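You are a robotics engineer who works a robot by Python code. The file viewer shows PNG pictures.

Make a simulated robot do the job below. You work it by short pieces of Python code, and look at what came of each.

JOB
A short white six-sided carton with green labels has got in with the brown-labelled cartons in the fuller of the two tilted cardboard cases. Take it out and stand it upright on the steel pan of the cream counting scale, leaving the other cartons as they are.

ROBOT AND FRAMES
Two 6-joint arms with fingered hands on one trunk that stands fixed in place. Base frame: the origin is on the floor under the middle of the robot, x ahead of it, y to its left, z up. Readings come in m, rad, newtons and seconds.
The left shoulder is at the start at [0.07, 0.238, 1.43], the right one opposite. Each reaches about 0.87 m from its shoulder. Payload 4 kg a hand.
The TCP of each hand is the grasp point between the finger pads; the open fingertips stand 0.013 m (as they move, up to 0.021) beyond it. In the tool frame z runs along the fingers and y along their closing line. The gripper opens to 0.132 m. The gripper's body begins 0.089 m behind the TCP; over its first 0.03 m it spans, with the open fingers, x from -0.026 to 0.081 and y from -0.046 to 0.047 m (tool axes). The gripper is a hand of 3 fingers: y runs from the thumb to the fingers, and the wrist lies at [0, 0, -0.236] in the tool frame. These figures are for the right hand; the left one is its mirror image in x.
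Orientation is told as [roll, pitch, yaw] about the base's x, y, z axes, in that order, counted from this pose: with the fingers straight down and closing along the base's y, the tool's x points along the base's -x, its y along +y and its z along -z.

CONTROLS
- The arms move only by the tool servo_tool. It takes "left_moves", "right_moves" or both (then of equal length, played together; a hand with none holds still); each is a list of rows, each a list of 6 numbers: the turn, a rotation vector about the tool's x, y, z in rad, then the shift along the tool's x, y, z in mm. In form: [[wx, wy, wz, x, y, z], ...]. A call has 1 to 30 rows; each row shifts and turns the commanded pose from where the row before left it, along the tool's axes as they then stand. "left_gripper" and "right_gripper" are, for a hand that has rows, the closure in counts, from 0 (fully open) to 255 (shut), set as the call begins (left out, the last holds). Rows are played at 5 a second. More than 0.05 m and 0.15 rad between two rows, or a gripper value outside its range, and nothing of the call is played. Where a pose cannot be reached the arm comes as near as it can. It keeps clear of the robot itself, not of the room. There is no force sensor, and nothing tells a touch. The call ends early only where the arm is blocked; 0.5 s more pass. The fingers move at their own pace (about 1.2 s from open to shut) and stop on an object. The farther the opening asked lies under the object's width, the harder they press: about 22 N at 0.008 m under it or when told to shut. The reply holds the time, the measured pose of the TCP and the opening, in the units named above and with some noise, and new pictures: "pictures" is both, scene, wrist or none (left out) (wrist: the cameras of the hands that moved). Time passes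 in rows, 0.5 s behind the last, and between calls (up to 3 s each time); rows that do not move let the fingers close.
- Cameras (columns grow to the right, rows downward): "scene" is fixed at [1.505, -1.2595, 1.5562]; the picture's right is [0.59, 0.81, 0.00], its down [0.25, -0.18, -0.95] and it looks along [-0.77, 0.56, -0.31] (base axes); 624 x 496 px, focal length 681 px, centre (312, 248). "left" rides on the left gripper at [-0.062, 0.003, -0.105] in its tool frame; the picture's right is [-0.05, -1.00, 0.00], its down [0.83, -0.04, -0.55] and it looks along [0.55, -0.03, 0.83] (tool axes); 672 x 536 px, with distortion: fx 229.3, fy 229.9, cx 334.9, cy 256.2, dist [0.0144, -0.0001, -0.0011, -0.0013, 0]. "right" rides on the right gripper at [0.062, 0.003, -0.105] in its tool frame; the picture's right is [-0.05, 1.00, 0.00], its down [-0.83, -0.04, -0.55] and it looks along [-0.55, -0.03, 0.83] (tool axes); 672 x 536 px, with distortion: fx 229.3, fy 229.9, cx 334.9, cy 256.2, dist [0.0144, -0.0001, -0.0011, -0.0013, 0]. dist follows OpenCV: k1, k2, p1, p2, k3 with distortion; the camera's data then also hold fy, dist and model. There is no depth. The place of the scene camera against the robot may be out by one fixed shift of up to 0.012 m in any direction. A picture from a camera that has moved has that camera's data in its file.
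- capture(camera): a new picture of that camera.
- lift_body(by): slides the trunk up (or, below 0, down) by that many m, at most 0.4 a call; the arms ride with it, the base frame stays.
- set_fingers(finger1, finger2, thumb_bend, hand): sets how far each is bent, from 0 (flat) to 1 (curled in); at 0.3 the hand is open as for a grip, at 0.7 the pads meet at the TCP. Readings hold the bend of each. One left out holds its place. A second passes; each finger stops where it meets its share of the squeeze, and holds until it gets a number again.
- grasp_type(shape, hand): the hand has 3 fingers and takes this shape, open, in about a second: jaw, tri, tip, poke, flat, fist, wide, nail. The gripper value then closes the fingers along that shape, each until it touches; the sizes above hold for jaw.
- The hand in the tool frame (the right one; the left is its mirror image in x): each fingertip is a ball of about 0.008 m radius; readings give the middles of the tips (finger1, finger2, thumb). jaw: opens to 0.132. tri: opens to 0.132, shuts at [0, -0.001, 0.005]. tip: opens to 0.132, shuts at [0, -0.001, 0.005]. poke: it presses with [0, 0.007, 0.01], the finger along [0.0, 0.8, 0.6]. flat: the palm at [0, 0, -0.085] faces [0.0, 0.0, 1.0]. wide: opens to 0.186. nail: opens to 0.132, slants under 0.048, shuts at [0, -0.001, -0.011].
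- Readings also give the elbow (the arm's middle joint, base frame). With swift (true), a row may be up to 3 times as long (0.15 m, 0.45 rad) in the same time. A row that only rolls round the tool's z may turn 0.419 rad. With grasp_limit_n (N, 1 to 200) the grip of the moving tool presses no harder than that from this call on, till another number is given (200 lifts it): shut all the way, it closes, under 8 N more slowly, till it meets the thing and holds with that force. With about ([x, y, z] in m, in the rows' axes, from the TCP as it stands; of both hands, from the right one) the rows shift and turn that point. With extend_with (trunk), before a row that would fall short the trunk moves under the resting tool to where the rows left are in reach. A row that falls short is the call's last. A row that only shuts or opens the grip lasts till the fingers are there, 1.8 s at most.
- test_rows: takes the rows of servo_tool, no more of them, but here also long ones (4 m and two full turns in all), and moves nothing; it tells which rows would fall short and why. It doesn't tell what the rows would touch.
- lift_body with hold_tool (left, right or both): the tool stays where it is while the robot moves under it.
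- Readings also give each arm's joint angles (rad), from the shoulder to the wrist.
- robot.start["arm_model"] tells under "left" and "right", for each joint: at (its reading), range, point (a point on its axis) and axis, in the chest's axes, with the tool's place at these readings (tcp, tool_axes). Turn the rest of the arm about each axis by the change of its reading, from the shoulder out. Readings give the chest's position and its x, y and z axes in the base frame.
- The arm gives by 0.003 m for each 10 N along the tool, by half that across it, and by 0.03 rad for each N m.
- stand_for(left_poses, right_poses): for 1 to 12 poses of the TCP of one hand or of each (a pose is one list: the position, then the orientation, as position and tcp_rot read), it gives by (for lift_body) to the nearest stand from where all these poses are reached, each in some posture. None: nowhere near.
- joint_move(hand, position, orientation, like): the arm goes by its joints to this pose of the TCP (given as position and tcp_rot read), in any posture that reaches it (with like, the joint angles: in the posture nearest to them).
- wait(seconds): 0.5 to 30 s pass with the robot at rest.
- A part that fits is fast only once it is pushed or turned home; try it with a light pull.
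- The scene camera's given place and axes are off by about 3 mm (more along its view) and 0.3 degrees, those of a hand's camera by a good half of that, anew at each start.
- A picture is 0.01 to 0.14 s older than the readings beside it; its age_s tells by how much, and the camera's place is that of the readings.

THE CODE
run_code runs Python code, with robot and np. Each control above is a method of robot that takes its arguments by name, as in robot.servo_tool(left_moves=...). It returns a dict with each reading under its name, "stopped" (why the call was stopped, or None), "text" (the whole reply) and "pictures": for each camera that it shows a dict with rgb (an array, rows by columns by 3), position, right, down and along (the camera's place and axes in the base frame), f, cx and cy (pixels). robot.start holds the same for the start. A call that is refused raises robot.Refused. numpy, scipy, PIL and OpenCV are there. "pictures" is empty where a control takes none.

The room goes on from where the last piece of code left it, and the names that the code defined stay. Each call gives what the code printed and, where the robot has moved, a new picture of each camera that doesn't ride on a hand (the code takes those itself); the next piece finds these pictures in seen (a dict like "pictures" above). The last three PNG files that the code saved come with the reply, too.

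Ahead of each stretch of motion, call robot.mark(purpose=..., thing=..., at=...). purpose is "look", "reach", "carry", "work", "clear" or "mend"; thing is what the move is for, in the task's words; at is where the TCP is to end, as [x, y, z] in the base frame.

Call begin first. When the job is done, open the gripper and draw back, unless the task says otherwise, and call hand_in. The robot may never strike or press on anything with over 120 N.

Request:
begin()

```text
The code runs in /workdir/runs/start0.
t: 0.0
left_position: [0.3145, 0.3255, 1.2787]
left_tcp_rot: [0.001, 0.002, 0.0]
left_gripper_width: 0.132
left_shape: jaw
left_bend: [0.3, 0.3, 0.3]
left_fingertips: [[-0.0124, 0.0741, 0.0058], [0.0124, 0.0742, 0.0048], [-0.0005, -0.0751, 0.0033]]
left_joint angles: [0.19, 1.988, 0.0, 2.45, -1.152, 1.384, -0.771]
left_elbow: [0.0766, 0.5299, 1.5643]
right_position: [0.3965, -0.4601, 1.2792]
right_tcp_rot: [-0.001, 0.0, 0.0]
right_gripper_width: 0.1319
right_shape: jaw
right_bend: [0.3, 0.3, 0.3]
right_fingertips: [[0.0127, 0.0734, 0.0046], [-0.0119, 0.0749, 0.0054], [0.0004, -0.075, 0.0043]]
right_joint angles: [0.11, 1.799, 0.0, 1.962, -1.318, 1.585, 1.951]
right_elbow: [0.0924, -0.5512, 1.5034]
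trunk travel left (down, up): [-0.875, 0.065]
chest position: [0.0018, -0.0003, 1.4287]
chest axes: [[1.0, 0.0, -0.0014], [0.0, 1.0, 0.0003], [0.0014, -0.0003, 1.0]]
at 0 s; pictures: scene
```

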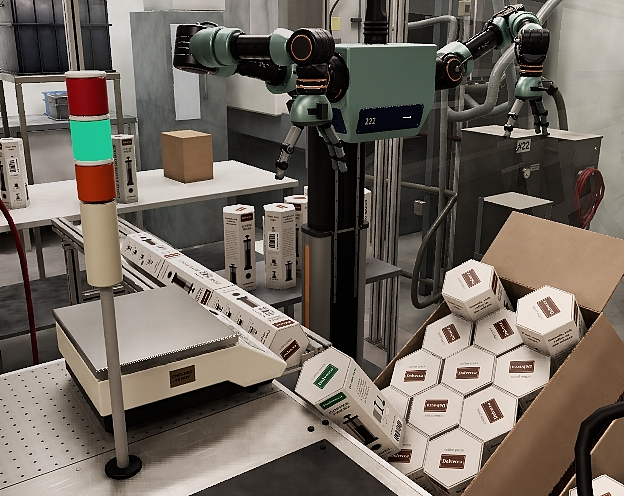

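```python
import numpy as np, cv2
from PIL import Image
print(robot.start.keys())
print(robot.start['arm_model'])
def save(p,name,s=1):
    im=Image.fromarray(p['rgb'])
    if s!=1: im=im.resize((int(im.width*s),int(im.height*s)),Image.LANCZOS)
    im.save(name)
P0={}
for c in ['scene','left','right']:
    r=robot.capture(camera=c)
    p=r['pictures'][c]; P0[c]=p
    print(c,{k:v for k,v in p.items() if k!='rgb'})
    save(p,c+'0.png',2)
```

```text
dict_keys(['stopped', 'text', 't', 'left_position', 'left_tcp_rot', 'left_gripper_width', 'left_shape', 'left_bend', 'left_fingertips', 'left_joint angles', 'left_elbow', 'right_position', 'right_tcp_rot', 'right_gripper_width', 'right_shape', 'right_bend', 'right_fingertips', 'right_joint angles', 'right_elbow', 'trunk travel left (down, up)', 'chest position', 'chest axes', 'pictures', 'arm_model'])
{'left': {'at': [0.19094, 1.98793, 0.0, 2.44992, -1.15192, 1.38405, -0.77213], 'range': [[-1.15192, 2.96706], [-0.40143, 2.56563], [0.0, 0.0], [0.03491, 2.51327], [-2.86234, 2.86234], [-2.00713, 2.00713], [-3.00197, 3.00197]], 'point': [[0.0679, 0.1683, 0.0005], [0.0679, 0.2381, 0.0005], [0.0605, 0.326, 0.0387], [0.0725, 0.5311, 0.1336], [0.1628, 0.4775, 0.127], [0.3099, 0.3265, 0.0875], [0.3101, 0.3265, 0.0325]], 'axis': [[0.0, -1.0, 0.0003], [0.9815, 0.0001, 0.1912], [0.0, 0.0, 0.0], [0.1748, 0.4049, -0.8975], [-0.6858, 0.7041, 0.1841], [0.7165, 0.6975, 0.0012], [-0.002, 0.0003, 1.0]], 'slides': [False, False, False, False, False, False, False], 'tcp': [0.3104, 0.3264, -0.1488], 'tool_axes': [[-1.0, 0.0001, -0.002], [0.0001, 1.0, -0.0003], [0.002, -0.0003, -1.0]]}, 'right': {'at': [0.10978, 1.79978, 0.0, 1.96192, -1.31825, 1.58493, 1.9511], 'range': [[-1.15192, 2.96706], [-0.40143, 2.56563], [0.0, 0.0], [0.03491, 2.51327], [-2.86234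, 2.86234], [-2.00713, 2.00713], [-3.00197, 3.00197]], 'point': [[0.0679, -0.1675, 0.0006], [0.0679, -0.2373, 0.0006], [0.0655, -0.3309, 0.0223], [0.0896, -0.5494, 0.0763], [0.194, -0.5389, 0.0855], [0.3931, -0.4593, 0.089], [0.3932, -0.4593, 0.034]], 'axis': [[0.0, -1.0, 0.0003], [-0.9938, 0.0, -0.1109], [0.0, 0.0, 0.0], [-0.1081, 0.2272, 0.9678], [0.9284, 0.3713, 0.0165], [-0.3713, 0.9285, -0.0012], [0.0026, -0.0003, -1.0]], 'slides': [False, False, False, False, False, False, False], 'tcp': [0.3937, -0.4593, -0.1473], 'tool_axes': [[-1.0, 0.0, -0.0026], [0.0, 1.0, -0.0003], [0.0026, -0.0003, -1.0]]}}
scene {'position': array([ 1.505 , -1.2595,  1.5562]), 'right': array([0.589 , 0.8081, 0.    ]), 'down': array([ 0.2531, -0.1844, -0.9497]), 'along': array([-0.7675,  0.5594, -0.3131]), 'f': 681.4, 'cx': 312.0, 'cy': 248.0, 'age_s': 0.061}
left {'position': array([0.3757, 0.3277, 1.384 ]), 'right': array([ 5.190e-02, -9.987e-01,  2.000e-04]), 'down': array([-0.8293, -0.0429,  0.5571]), 'along': array([-0.5564, -0.0291, -0.8304]), 'f': 229.3, 'cx': 334.9, 'cy': 256.2, 'fy': 229.9, 'dist': array([ 0.0144, -0.0001, -0.0011, -0.0013,  0.    ]), 'model': 'radial', 'age_s': 0.028}
right {'position': array([ 0.3365, -0.4581,  1.3844]), 'right': array([ 5.060e-02,  9.988e-01, -5.000e-04]), 'down': array([ 0.8315, -0.0419,  0.5539]), 'along': array([ 0.5532, -0.0284, -0.8326]), 'f': 229.3, 'cx': 334.9, 'cy': 256.2, 'fy': 229.9, 'dist': array([ 0.0144, -0.0001, -0.0011, -0.0013,  0.    ]), 'model': 'radial', 'age_s': 0.045}
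at 0 s; pictures: scene0.png, left0.png, right0.png
```

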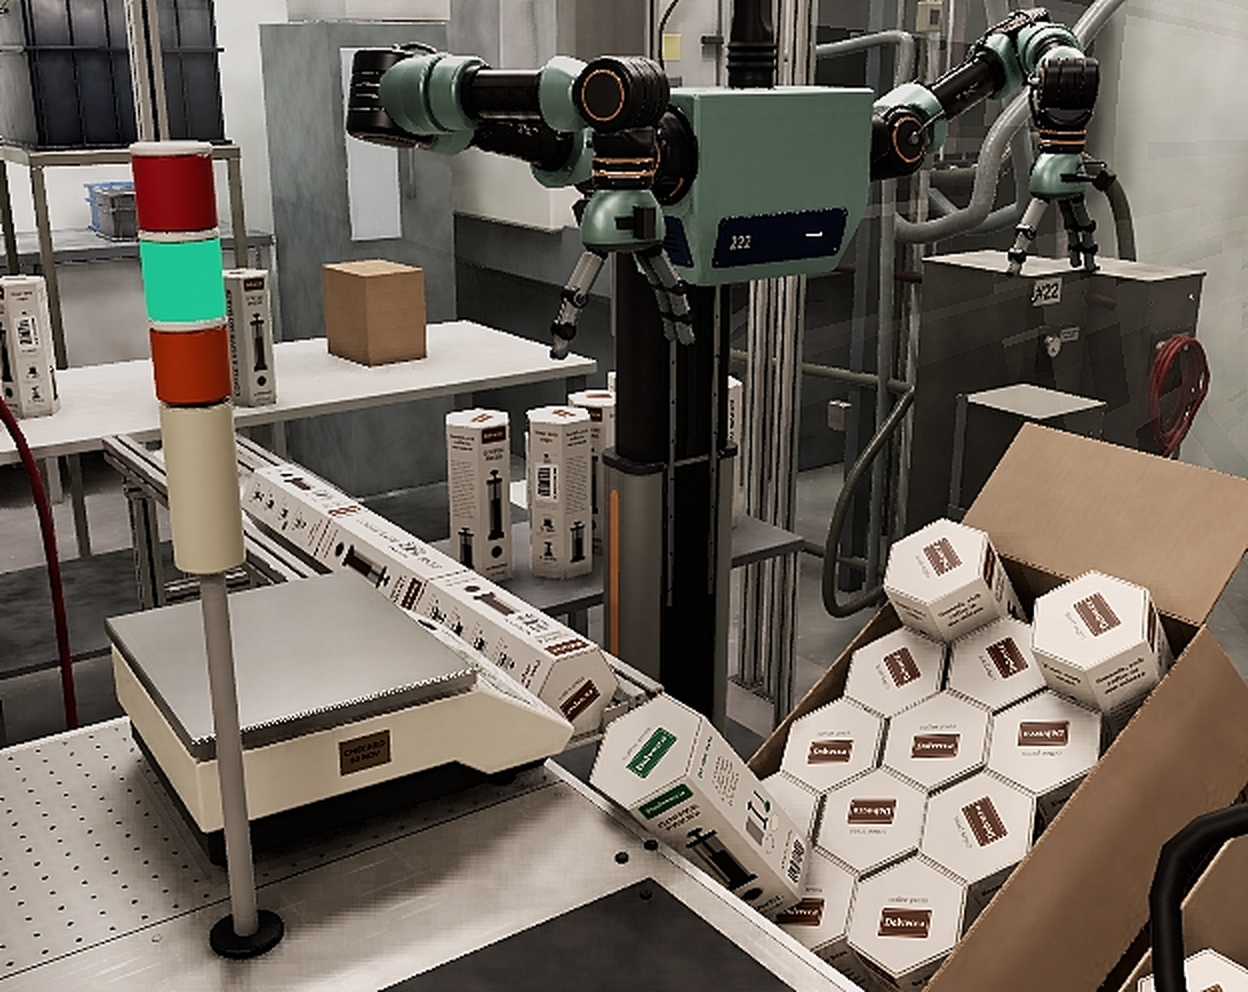

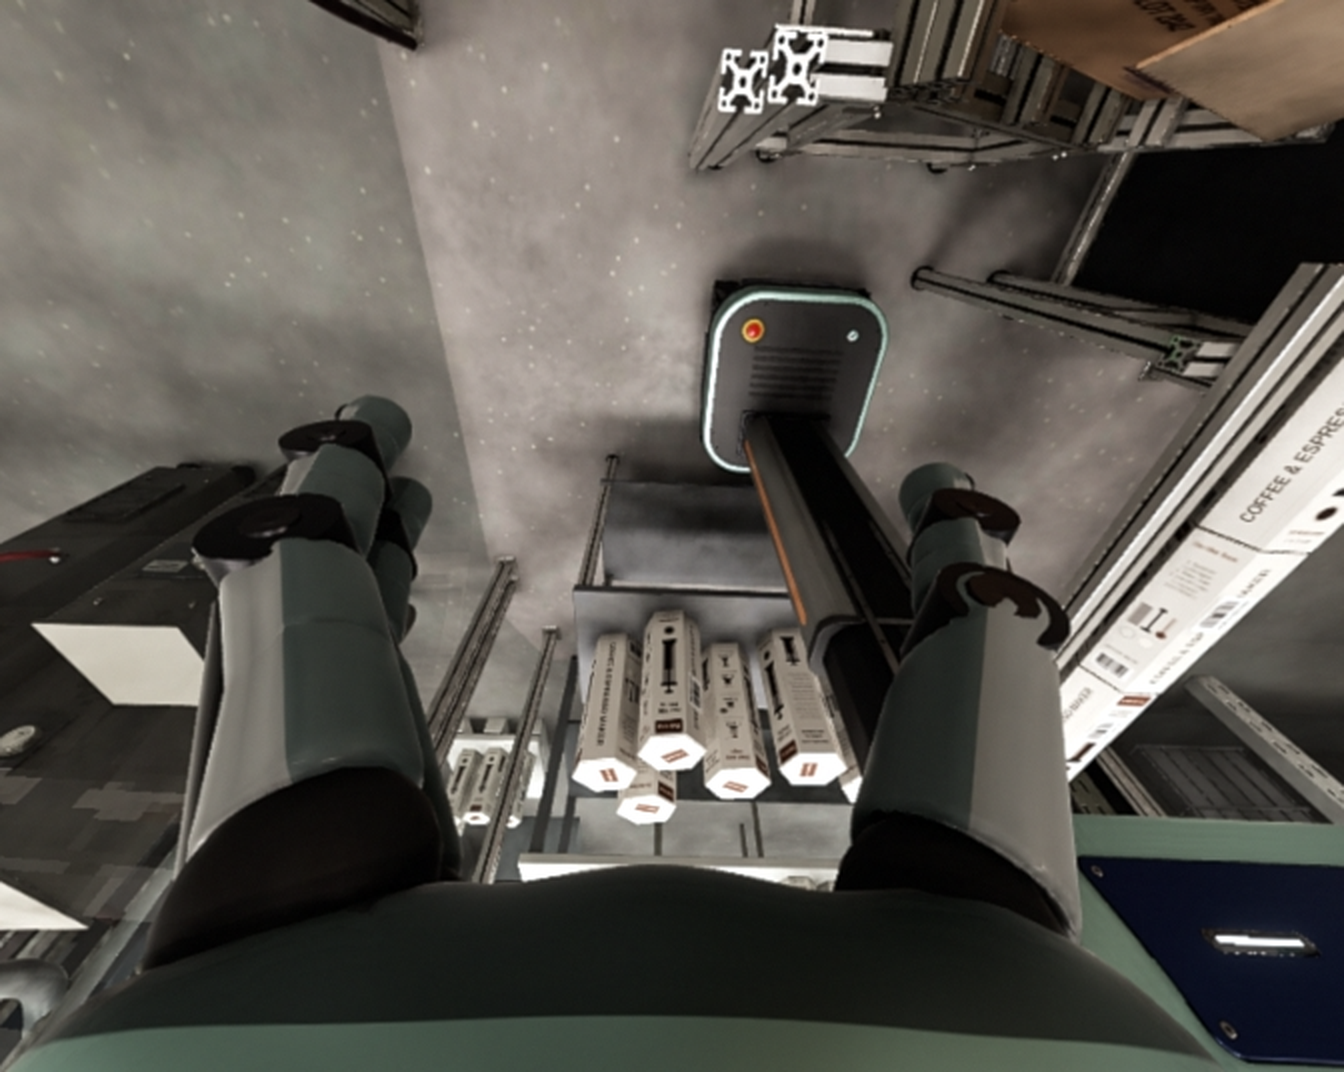

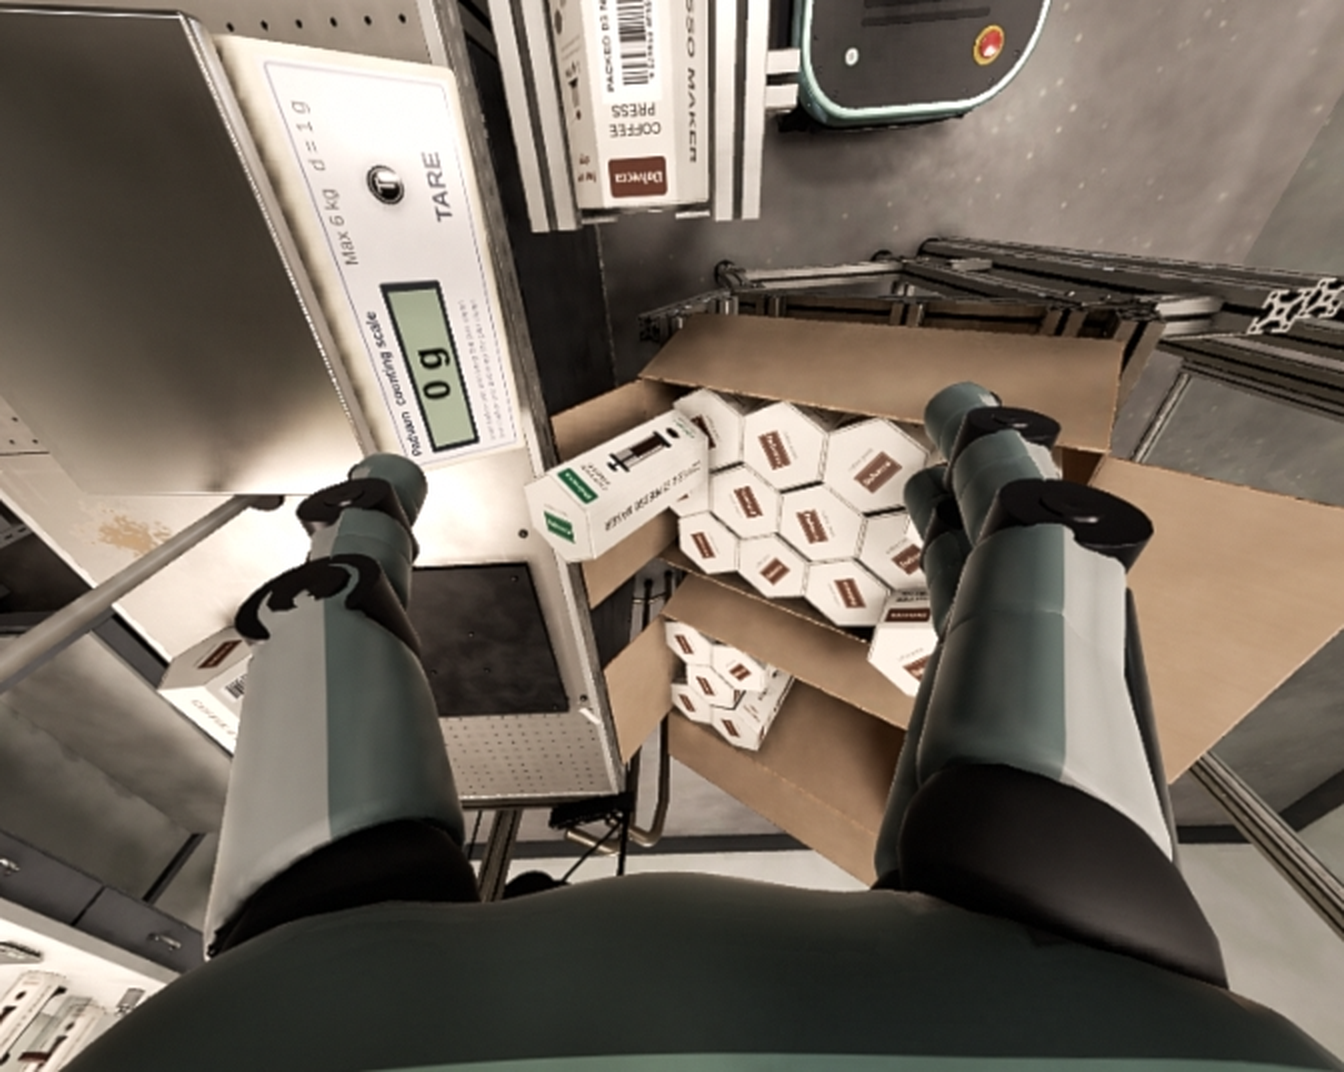

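```python
def crop(p,box,s,name,grid=10):
    x0,y0,x1,y1=box
    im=cv2.resize(p['rgb'][y0:y1,x0:x1],None,fx=s,fy=s,interpolation=cv2.INTER_CUBIC)
    im=np.ascontiguousarray(im)
    for x in range((x0//grid+1)*grid,x1,grid):
        X=int((x-x0+0.5)*s); cv2.line(im,(X,0),(X,8),(255,0,0),1); 
        if x%(2*grid)==0: cv2.putText(im,str(x),(X-12,22),0,0.45,(255,0,0),1)
    for y in range((y0//grid+1)*grid,y1,grid):
        Y=int((y-y0+0.5)*s); cv2.line(im,(0,Y),(8,Y),(255,0,0),1); 
        if y%(2*grid)==0: cv2.putText(im,str(y),(10,Y+4),0,0.45,(255,0,0),1)
    Image.fromarray(im).save(name)
crop(P0['scene'],(280,330,440,480),7,'a.png')
crop(P0['right'],(250,180,380,300),9,'b.png')
```

```text
at 0 s; pictures: a.png, b.png
```

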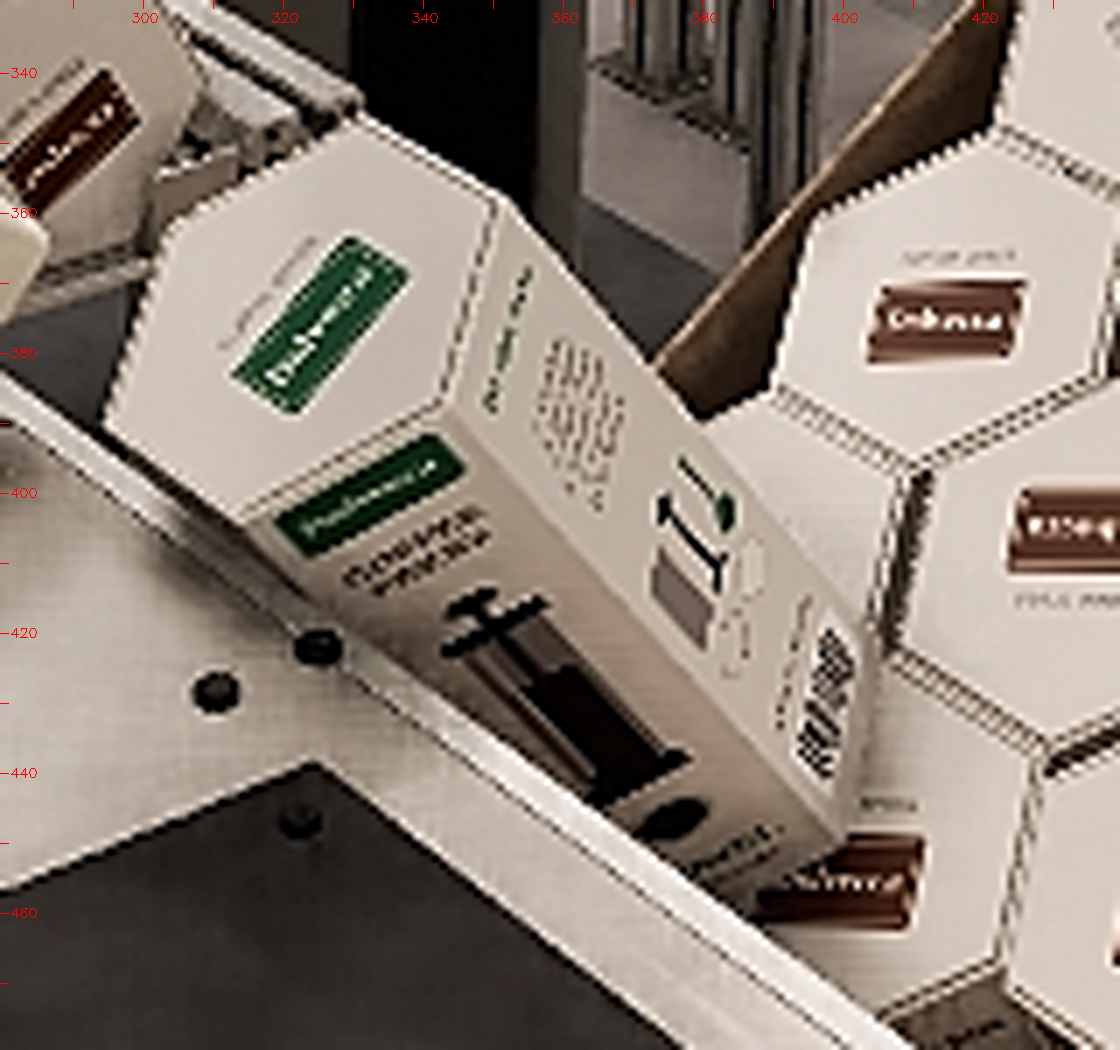

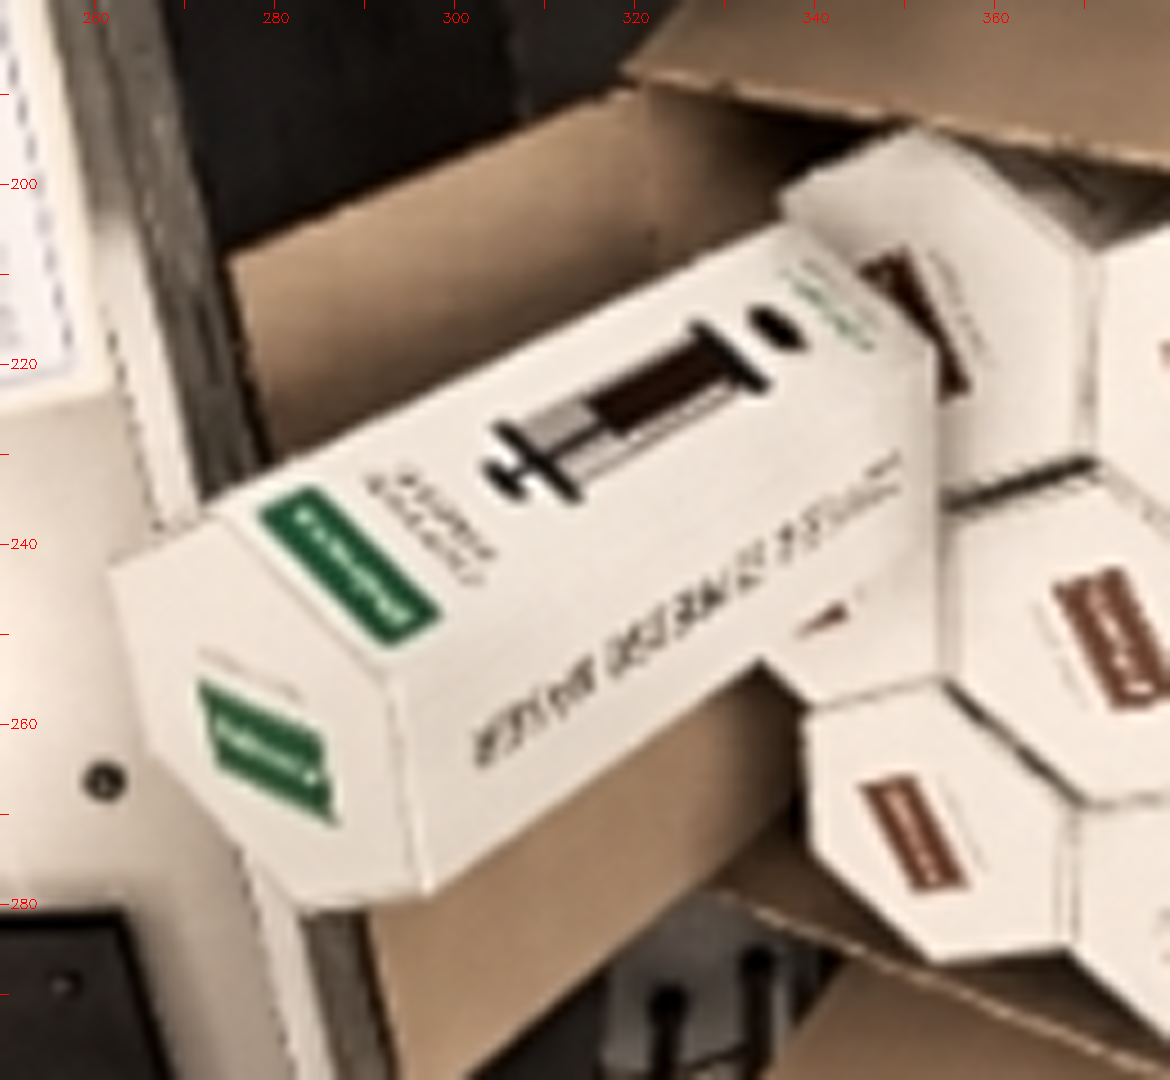

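```python
from scipy.optimize import least_squares
from scipy.spatial.transform import Rotation as Rot
np.set_printoptions(precision=4,suppress=True)
def ray(p,uv):
    if 'dist' in p:
        K=np.array([[p['f'],0,p['cx']],[0,p['fy'],p['cy']],[0,0,1]])
        n=cv2.undistortPoints(np.array([[uv]],float),K,np.array(p['dist']))[0,0]
    else: n=((uv[0]-p['cx'])/p['f'],(uv[1]-p['cy'])/p['f'])
    d=n[0]*p['right']+n[1]*p['down']+p['along']
    return np.array(p['position']),d/np.linalg.norm(d)
def proj(p,X):
    X=np.atleast_2d(X)-p['position']
    c=np.stack([X@p['right'],X@p['down'],X@p['along']],1)
    K=np.array([[p['f'],0,p['cx']],[0,p.get('fy',p['f']),p['cy']],[0,0,1]])
    return cv2.projectPoints(c,np.zeros(3),np.zeros(3),K,np.array(p.get('dist',np.zeros(5)),float))[0][:,0]
def tri(*obs):
    A=np.zeros((3,3));b=np.zeros(3);rs=[ray(*o) for o in obs]
    for o,d in rs:
        M=np.eye(3)-np.outer(d,d);A+=M;b+=M@o
    X=np.linalg.solve(A,b)
    return X,[np.linalg.norm(np.cross(X-o,d)) for o,d in rs]
def onz(p,uv,z):
    o,d=ray(p,uv);return o+d*(z-o[2])/d[2]
def uc(pt,box,s): return (box[0]+pt[0]/s-0.5,box[1]+pt[1]/s-0.5)
S=[uc(q,(280,330),7) for q in [(165,228),(358,115),(503,200),(445,405),(243,520),(103,425)]]
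R_=[uc(q,(250,180),9) for q in [(215,513),(390,678),(425,893),(305,912),(150,745),(110,568)]]
V=[]
for a,b in zip(S,R_):
    X,e=tri((P0['scene'],a),(P0['right'],b));V.append(X);print(X,np.round(e,4))
V=np.array(V);c=V.mean(0);print(c,np.linalg.norm(V-c,axis=1))
u,s,vt=np.linalg.svd(V-c);print(vt[2],s)
# bolts on table
for a,b in [((215,692),(103,780))]:
    print('bolt',tri((P0['scene'],uc(a,(280,330),7)),(P0['right'],uc(b,(250,180),9))))
print('mat',tri((P0['scene'],uc((315,762),(280,330),7)),(P0['right'],uc((125,910),(250,180),9))))
crop(P0['scene'],(40,270,300,440),5,'a.png')
crop(P0['right'],(0,0,290,290),4,'b.png')
```

```text
[ 0.5675 -0.5996  0.953 ] [0.0022 0.0022]
[ 0.5958 -0.557   0.985 ] [0.0026 0.0026]
[ 0.6584 -0.558   0.9863] [0.0023 0.0023]
[ 0.6881 -0.5994  0.955 ] [0.0018 0.0018]
[ 0.6559 -0.6407  0.9215] [0.004 0.004]
[ 0.5984 -0.6407  0.9219] [0.0015 0.0015]
[ 0.6274 -0.5992  0.9538] [0.0598 0.0613 0.061  0.0608 0.0598 0.0598]
[ 0.0122  0.6095 -0.7927] [0.1051 0.1042 0.0011]
bolt (array([ 0.6836, -0.6679,  0.8969]), [np.float64(0.0026784502453495885), np.float64(0.0026784502453493448)])
mat (array([ 0.7281, -0.6704,  0.902 ]), [np.float64(0.0023537994597633565), np.float64(0.0023537994597632537)])
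at 0 s; pictures: a.png, b.png
```

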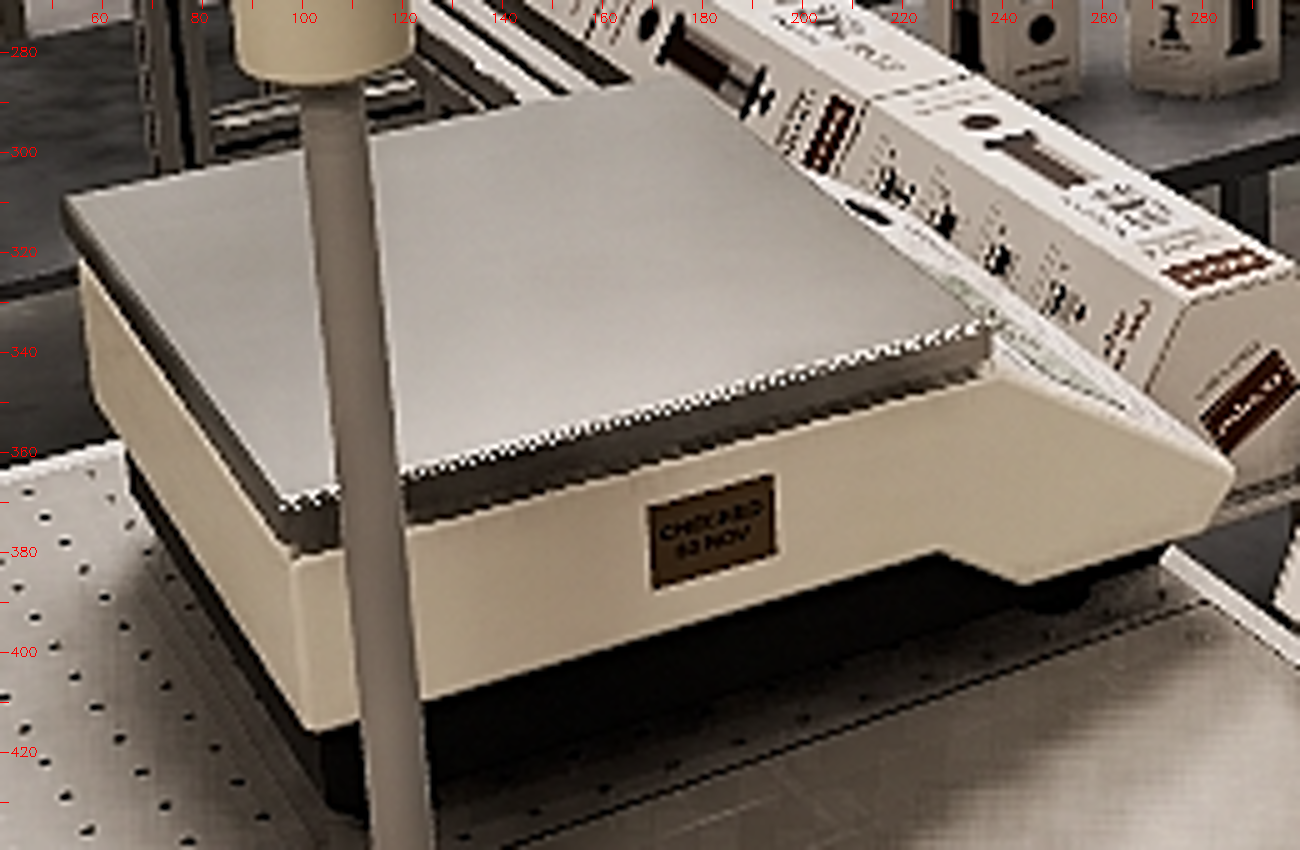

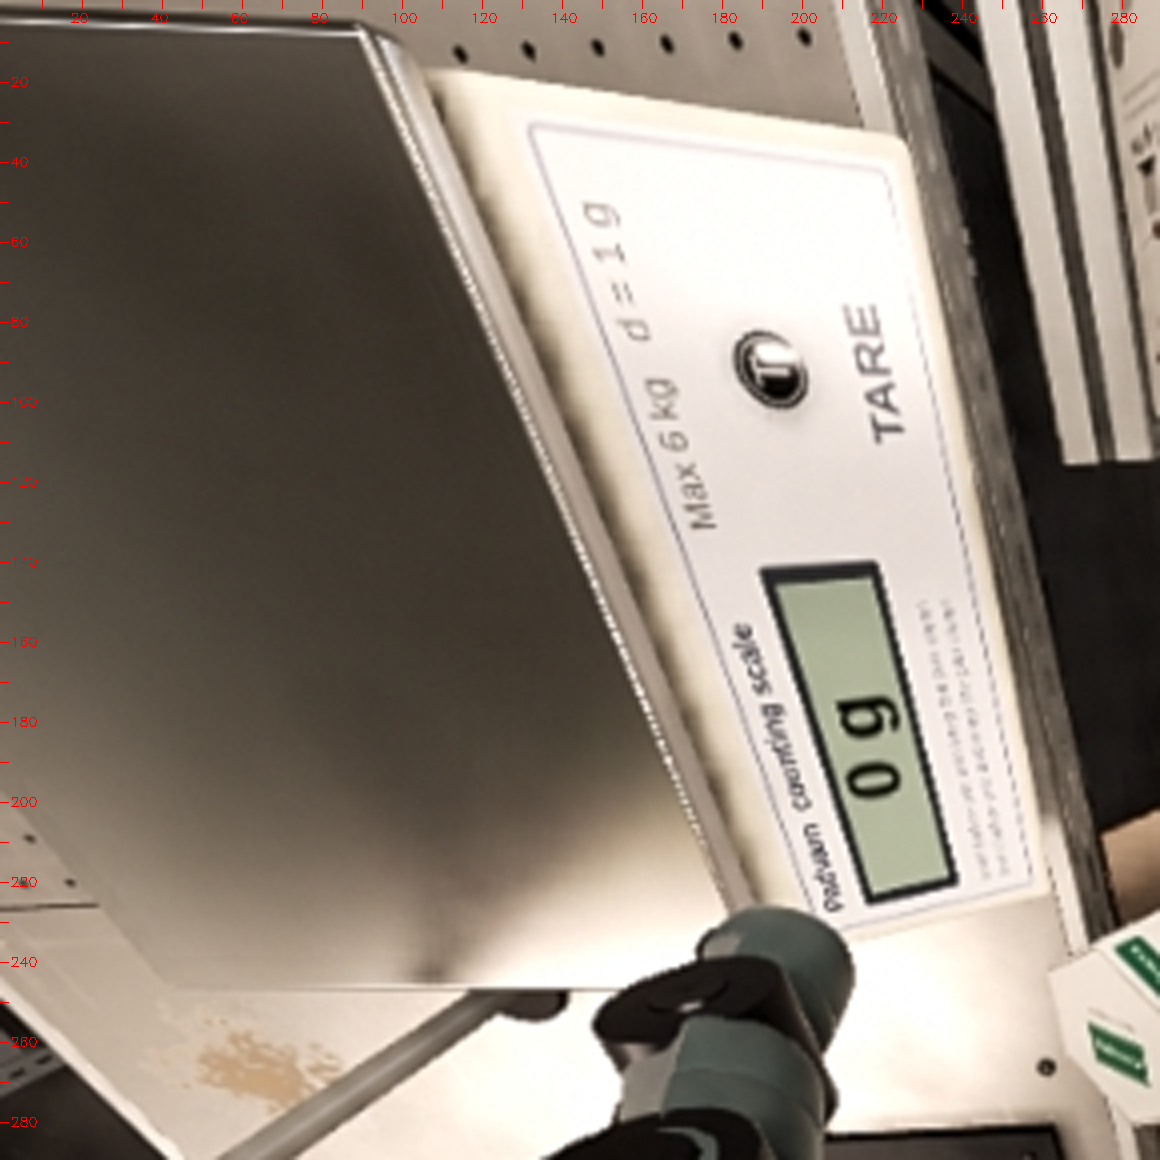

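```python
sc,rc=P0['scene'],P0['right']
A=lambda q:uc(q,(40,270),5); B=lambda q:uc(q,(0,0),4)
print('pan far-front',tri((sc,A((678,78))),(rc,B((362,33)))))
print('pan near-back',tri((sc,A((285,503))),(rc,B((175,988)))))
print('scale nose',tri((sc,A((1233,465))),(rc,B((1050,893)))))
print('tare',tri((sc,A((868,210))),(rc,B((772,370)))))
for z in [1.0,1.01,1.02]:
    print(z,[onz(sc,A(q),z) for q in [(678,78),(990,322),(285,503),(63,198)]])
print('post base',onz(sc,(123,467),0.905), onz(rc,B((530,1000)),0.905))
# prism fit
def prism(x):
    c=x[:3];R=Rot.from_rotvec(x[3:6]).as_matrix();r=x[6];L=x[7]
    ang=np.radians([180,120,60,0,-60,-120])
    top=np.stack([r*np.cos(ang),r*np.sin(ang),0*ang],1)
    bot=top-[0,0,L]
    return c+top@R.T,c+bot@R.T
Sb={2:uc((878,632),(280,330),7),3:uc((840,842),(280,330),7)}
Rb={0:uc((790,222),(250,180),9),1:uc((935,350),(250,180),9)}
def res(x):
    t,b=prism(x[:8]);s2=dict(sc);s2['position']=sc['position']+x[8:11]
    r=[(proj(s2,t)-S).ravel(),(proj(rc,t)-R_).ravel()*1.5]
    for k,v in Sb.items(): r.append((proj(s2,b[k])[0]-v)*0.5)
    for k,v in Rb.items(): r.append(proj(rc,b[k])[0]-v)
    r.append(x[8:11]/0.006)
    return np.concatenate(r)
f=least_squares(res,[*c,0.65,0,0,0.06,0.2,0,0,0]);print(f.x,f.fun)
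xf=f.x
t,b=prism(xf);print(t,b)
def overlay(p,segs,name,s=2,box=None):
    im=np.ascontiguousarray(cv2.resize(p['rgb'],None,fx=s,fy=s,interpolation=cv2.INTER_CUBIC))
    for a,b_ in segs:
        u=(proj(p,np.linspace(a,b_,6))+0.5)*s
        cv2.polylines(im,[np.round(u).astype(np.int32)],False,(0,120,255),1)
    if box: im=im[box[1]*s:box[3]*s,box[0]*s:box[2]*s]
    Image.fromarray(im).save(name)
def psegs(t,b): return [(t[i],t[(i+1)%6]) for i in range(6)]+[(b[i],b[(i+1)%6]) for i in range(6)]+[(t[i],b[i]) for i in range(6)]
overlay(sc,psegs(t,b),'a.png',5,(240,300,480,496));overlay(rc,psegs(t,b),'b.png',6,(230,150,420,330))
```

```text
pan far-front (array([ 0.2486, -0.7055,  1.034 ]), [np.float64(0.004204606302998876), np.float64(0.004204606302998927)])
pan near-back (array([ 0.5235, -0.969 ,  1.0365]), [np.float64(0.0027430226181464523), np.float64(0.0027430226181466757)])
scale nose (array([ 0.5382, -0.6188,  0.9458]), [np.float64(0.0025935177042706713), np.float64(0.002593517704270746)])
tare (array([ 0.3182, -0.6548,  0.9837]), [np.float64(0.003270644817553023), np.float64(0.0032706448175530904)])
1.0 [array([ 0.1754, -0.6695,  1.    ]), array([ 0.477 , -0.6841,  1.    ]), array([ 0.4595, -0.9479,  1.    ]), array([ 0.1511, -0.9318,  1.    ])]
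1.01 [array([ 0.1993, -0.6801,  1.01  ]), array([ 0.4955, -0.6944,  1.01  ]), array([ 0.4783, -0.9535,  1.01  ]), array([ 0.1754, -0.9377,  1.01  ])]
1.02 [array([ 0.2232, -0.6907,  1.02  ]), array([ 0.5139, -0.7047,  1.02  ]), array([ 0.4971, -0.9591,  1.02  ]), array([ 0.1998, -0.9436,  1.02  ])]
post base [ 0.6103 -0.9688  0.905 ] [ 0.6113 -0.9663  0.905 ]
[ 0.6266 -0.6014  0.9528  0.6568 -0.0186  0.0003  0.0606  0.226  -0.0024
 -0.0038 -0.0014] [ 0.1592 -0.2231 -0.0195  0.1732 -0.2535 -0.1565  0.2231  0.1064 -0.3462
  0.1842  0.14   -0.0591  0.3639 -0.5968 -0.1679  0.8974 -0.1272 -0.511
 -0.4164 -0.2759  0.9667  1.7458 -0.4066 -0.998  -0.1046  0.4456 -0.1537
 -0.3609  0.1789 -0.0615 -0.1949 -0.088  -0.4056 -0.6367 -0.2335]
[[ 0.566  -0.601   0.9518]
 [ 0.596  -0.5597  0.9843]
 [ 0.6566 -0.56    0.9854]
 [ 0.6872 -0.6017  0.9539]
 [ 0.6572 -0.6431  0.9213]
 [ 0.5966 -0.6428  0.9202]] [[ 0.5699 -0.4631  0.7728]
 [ 0.5999 -0.4217  0.8054]
 [ 0.6605 -0.422   0.8065]
 [ 0.6911 -0.4638  0.7749]
 [ 0.6611 -0.5051  0.7424]
 [ 0.6005 -0.5048  0.7413]]
at 0 s; pictures: a.png, b.png
```

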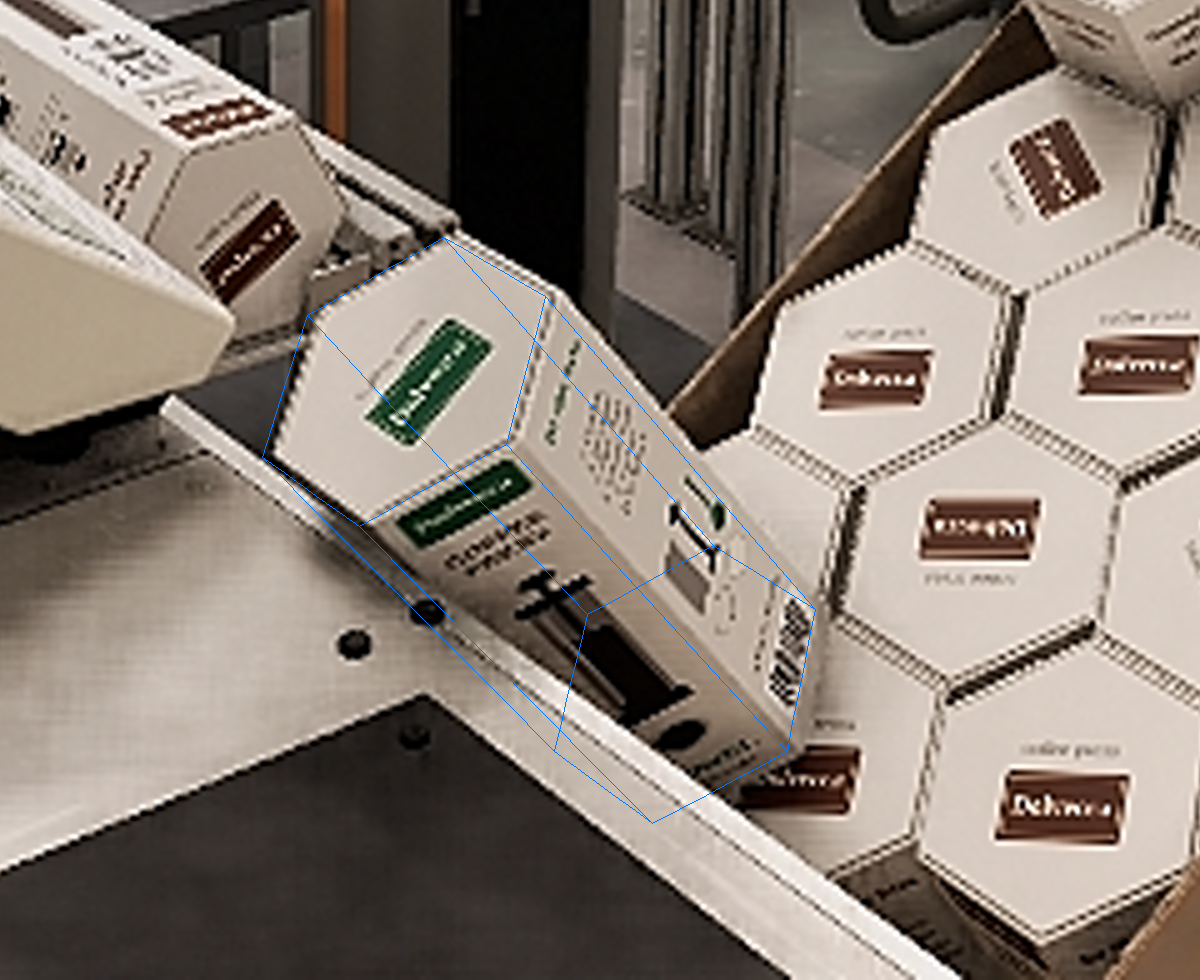

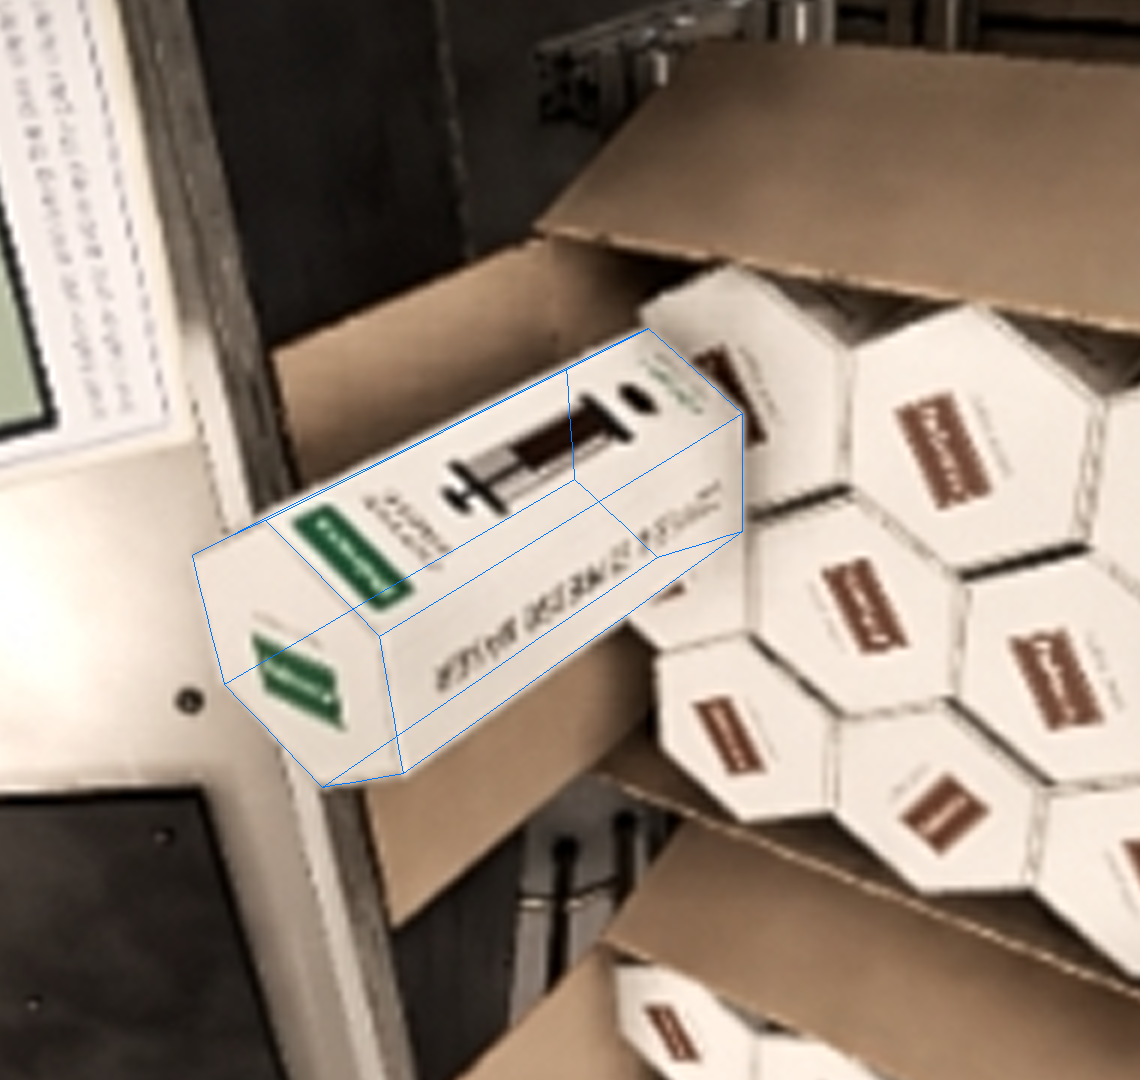

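```python
sc2=dict(sc);sc2['position']=sc['position']+xf[8:11]
crop(sc,(360,200,624,496),4,'a.png')
crop(rc,(250,130,600,450),4,'b.png')
Rc=Rot.from_rotvec(xf[3:6]).as_matrix();ct=xf[:3];L=xf[7]
print(Rc)
def loc(X): return (np.array(X)-ct)@Rc
# table edge
for q in [(1165,550)]: print(onz(sc2,A(q),0.90))
for q in [(0,375),(440,690),(900,1025)]: print('edge sc',onz(sc2,uc(q,(280,330),7),0.90))
for q in [(100,120),(195,495),(330,1070)]: print('edge r',onz(rc,uc(q,(250,180),9),0.90))
```

```text
[[ 0.9998 -0.0062 -0.0172]
 [-0.0057  0.7919 -0.6106]
 [ 0.0174  0.6106  0.7918]]
[ 0.5095 -0.6341  0.9   ]
edge sc [ 0.529  -0.6308  0.9   ]
edge sc [ 0.7197 -0.6287  0.9   ]
edge sc [ 0.8799 -0.6284  0.9   ]
edge r [ 0.4884 -0.6249  0.9   ]
edge r [ 0.5889 -0.6231  0.9   ]
edge r [ 0.797  -0.6224  0.9   ]
at 0 s; pictures: a.png, b.png
```

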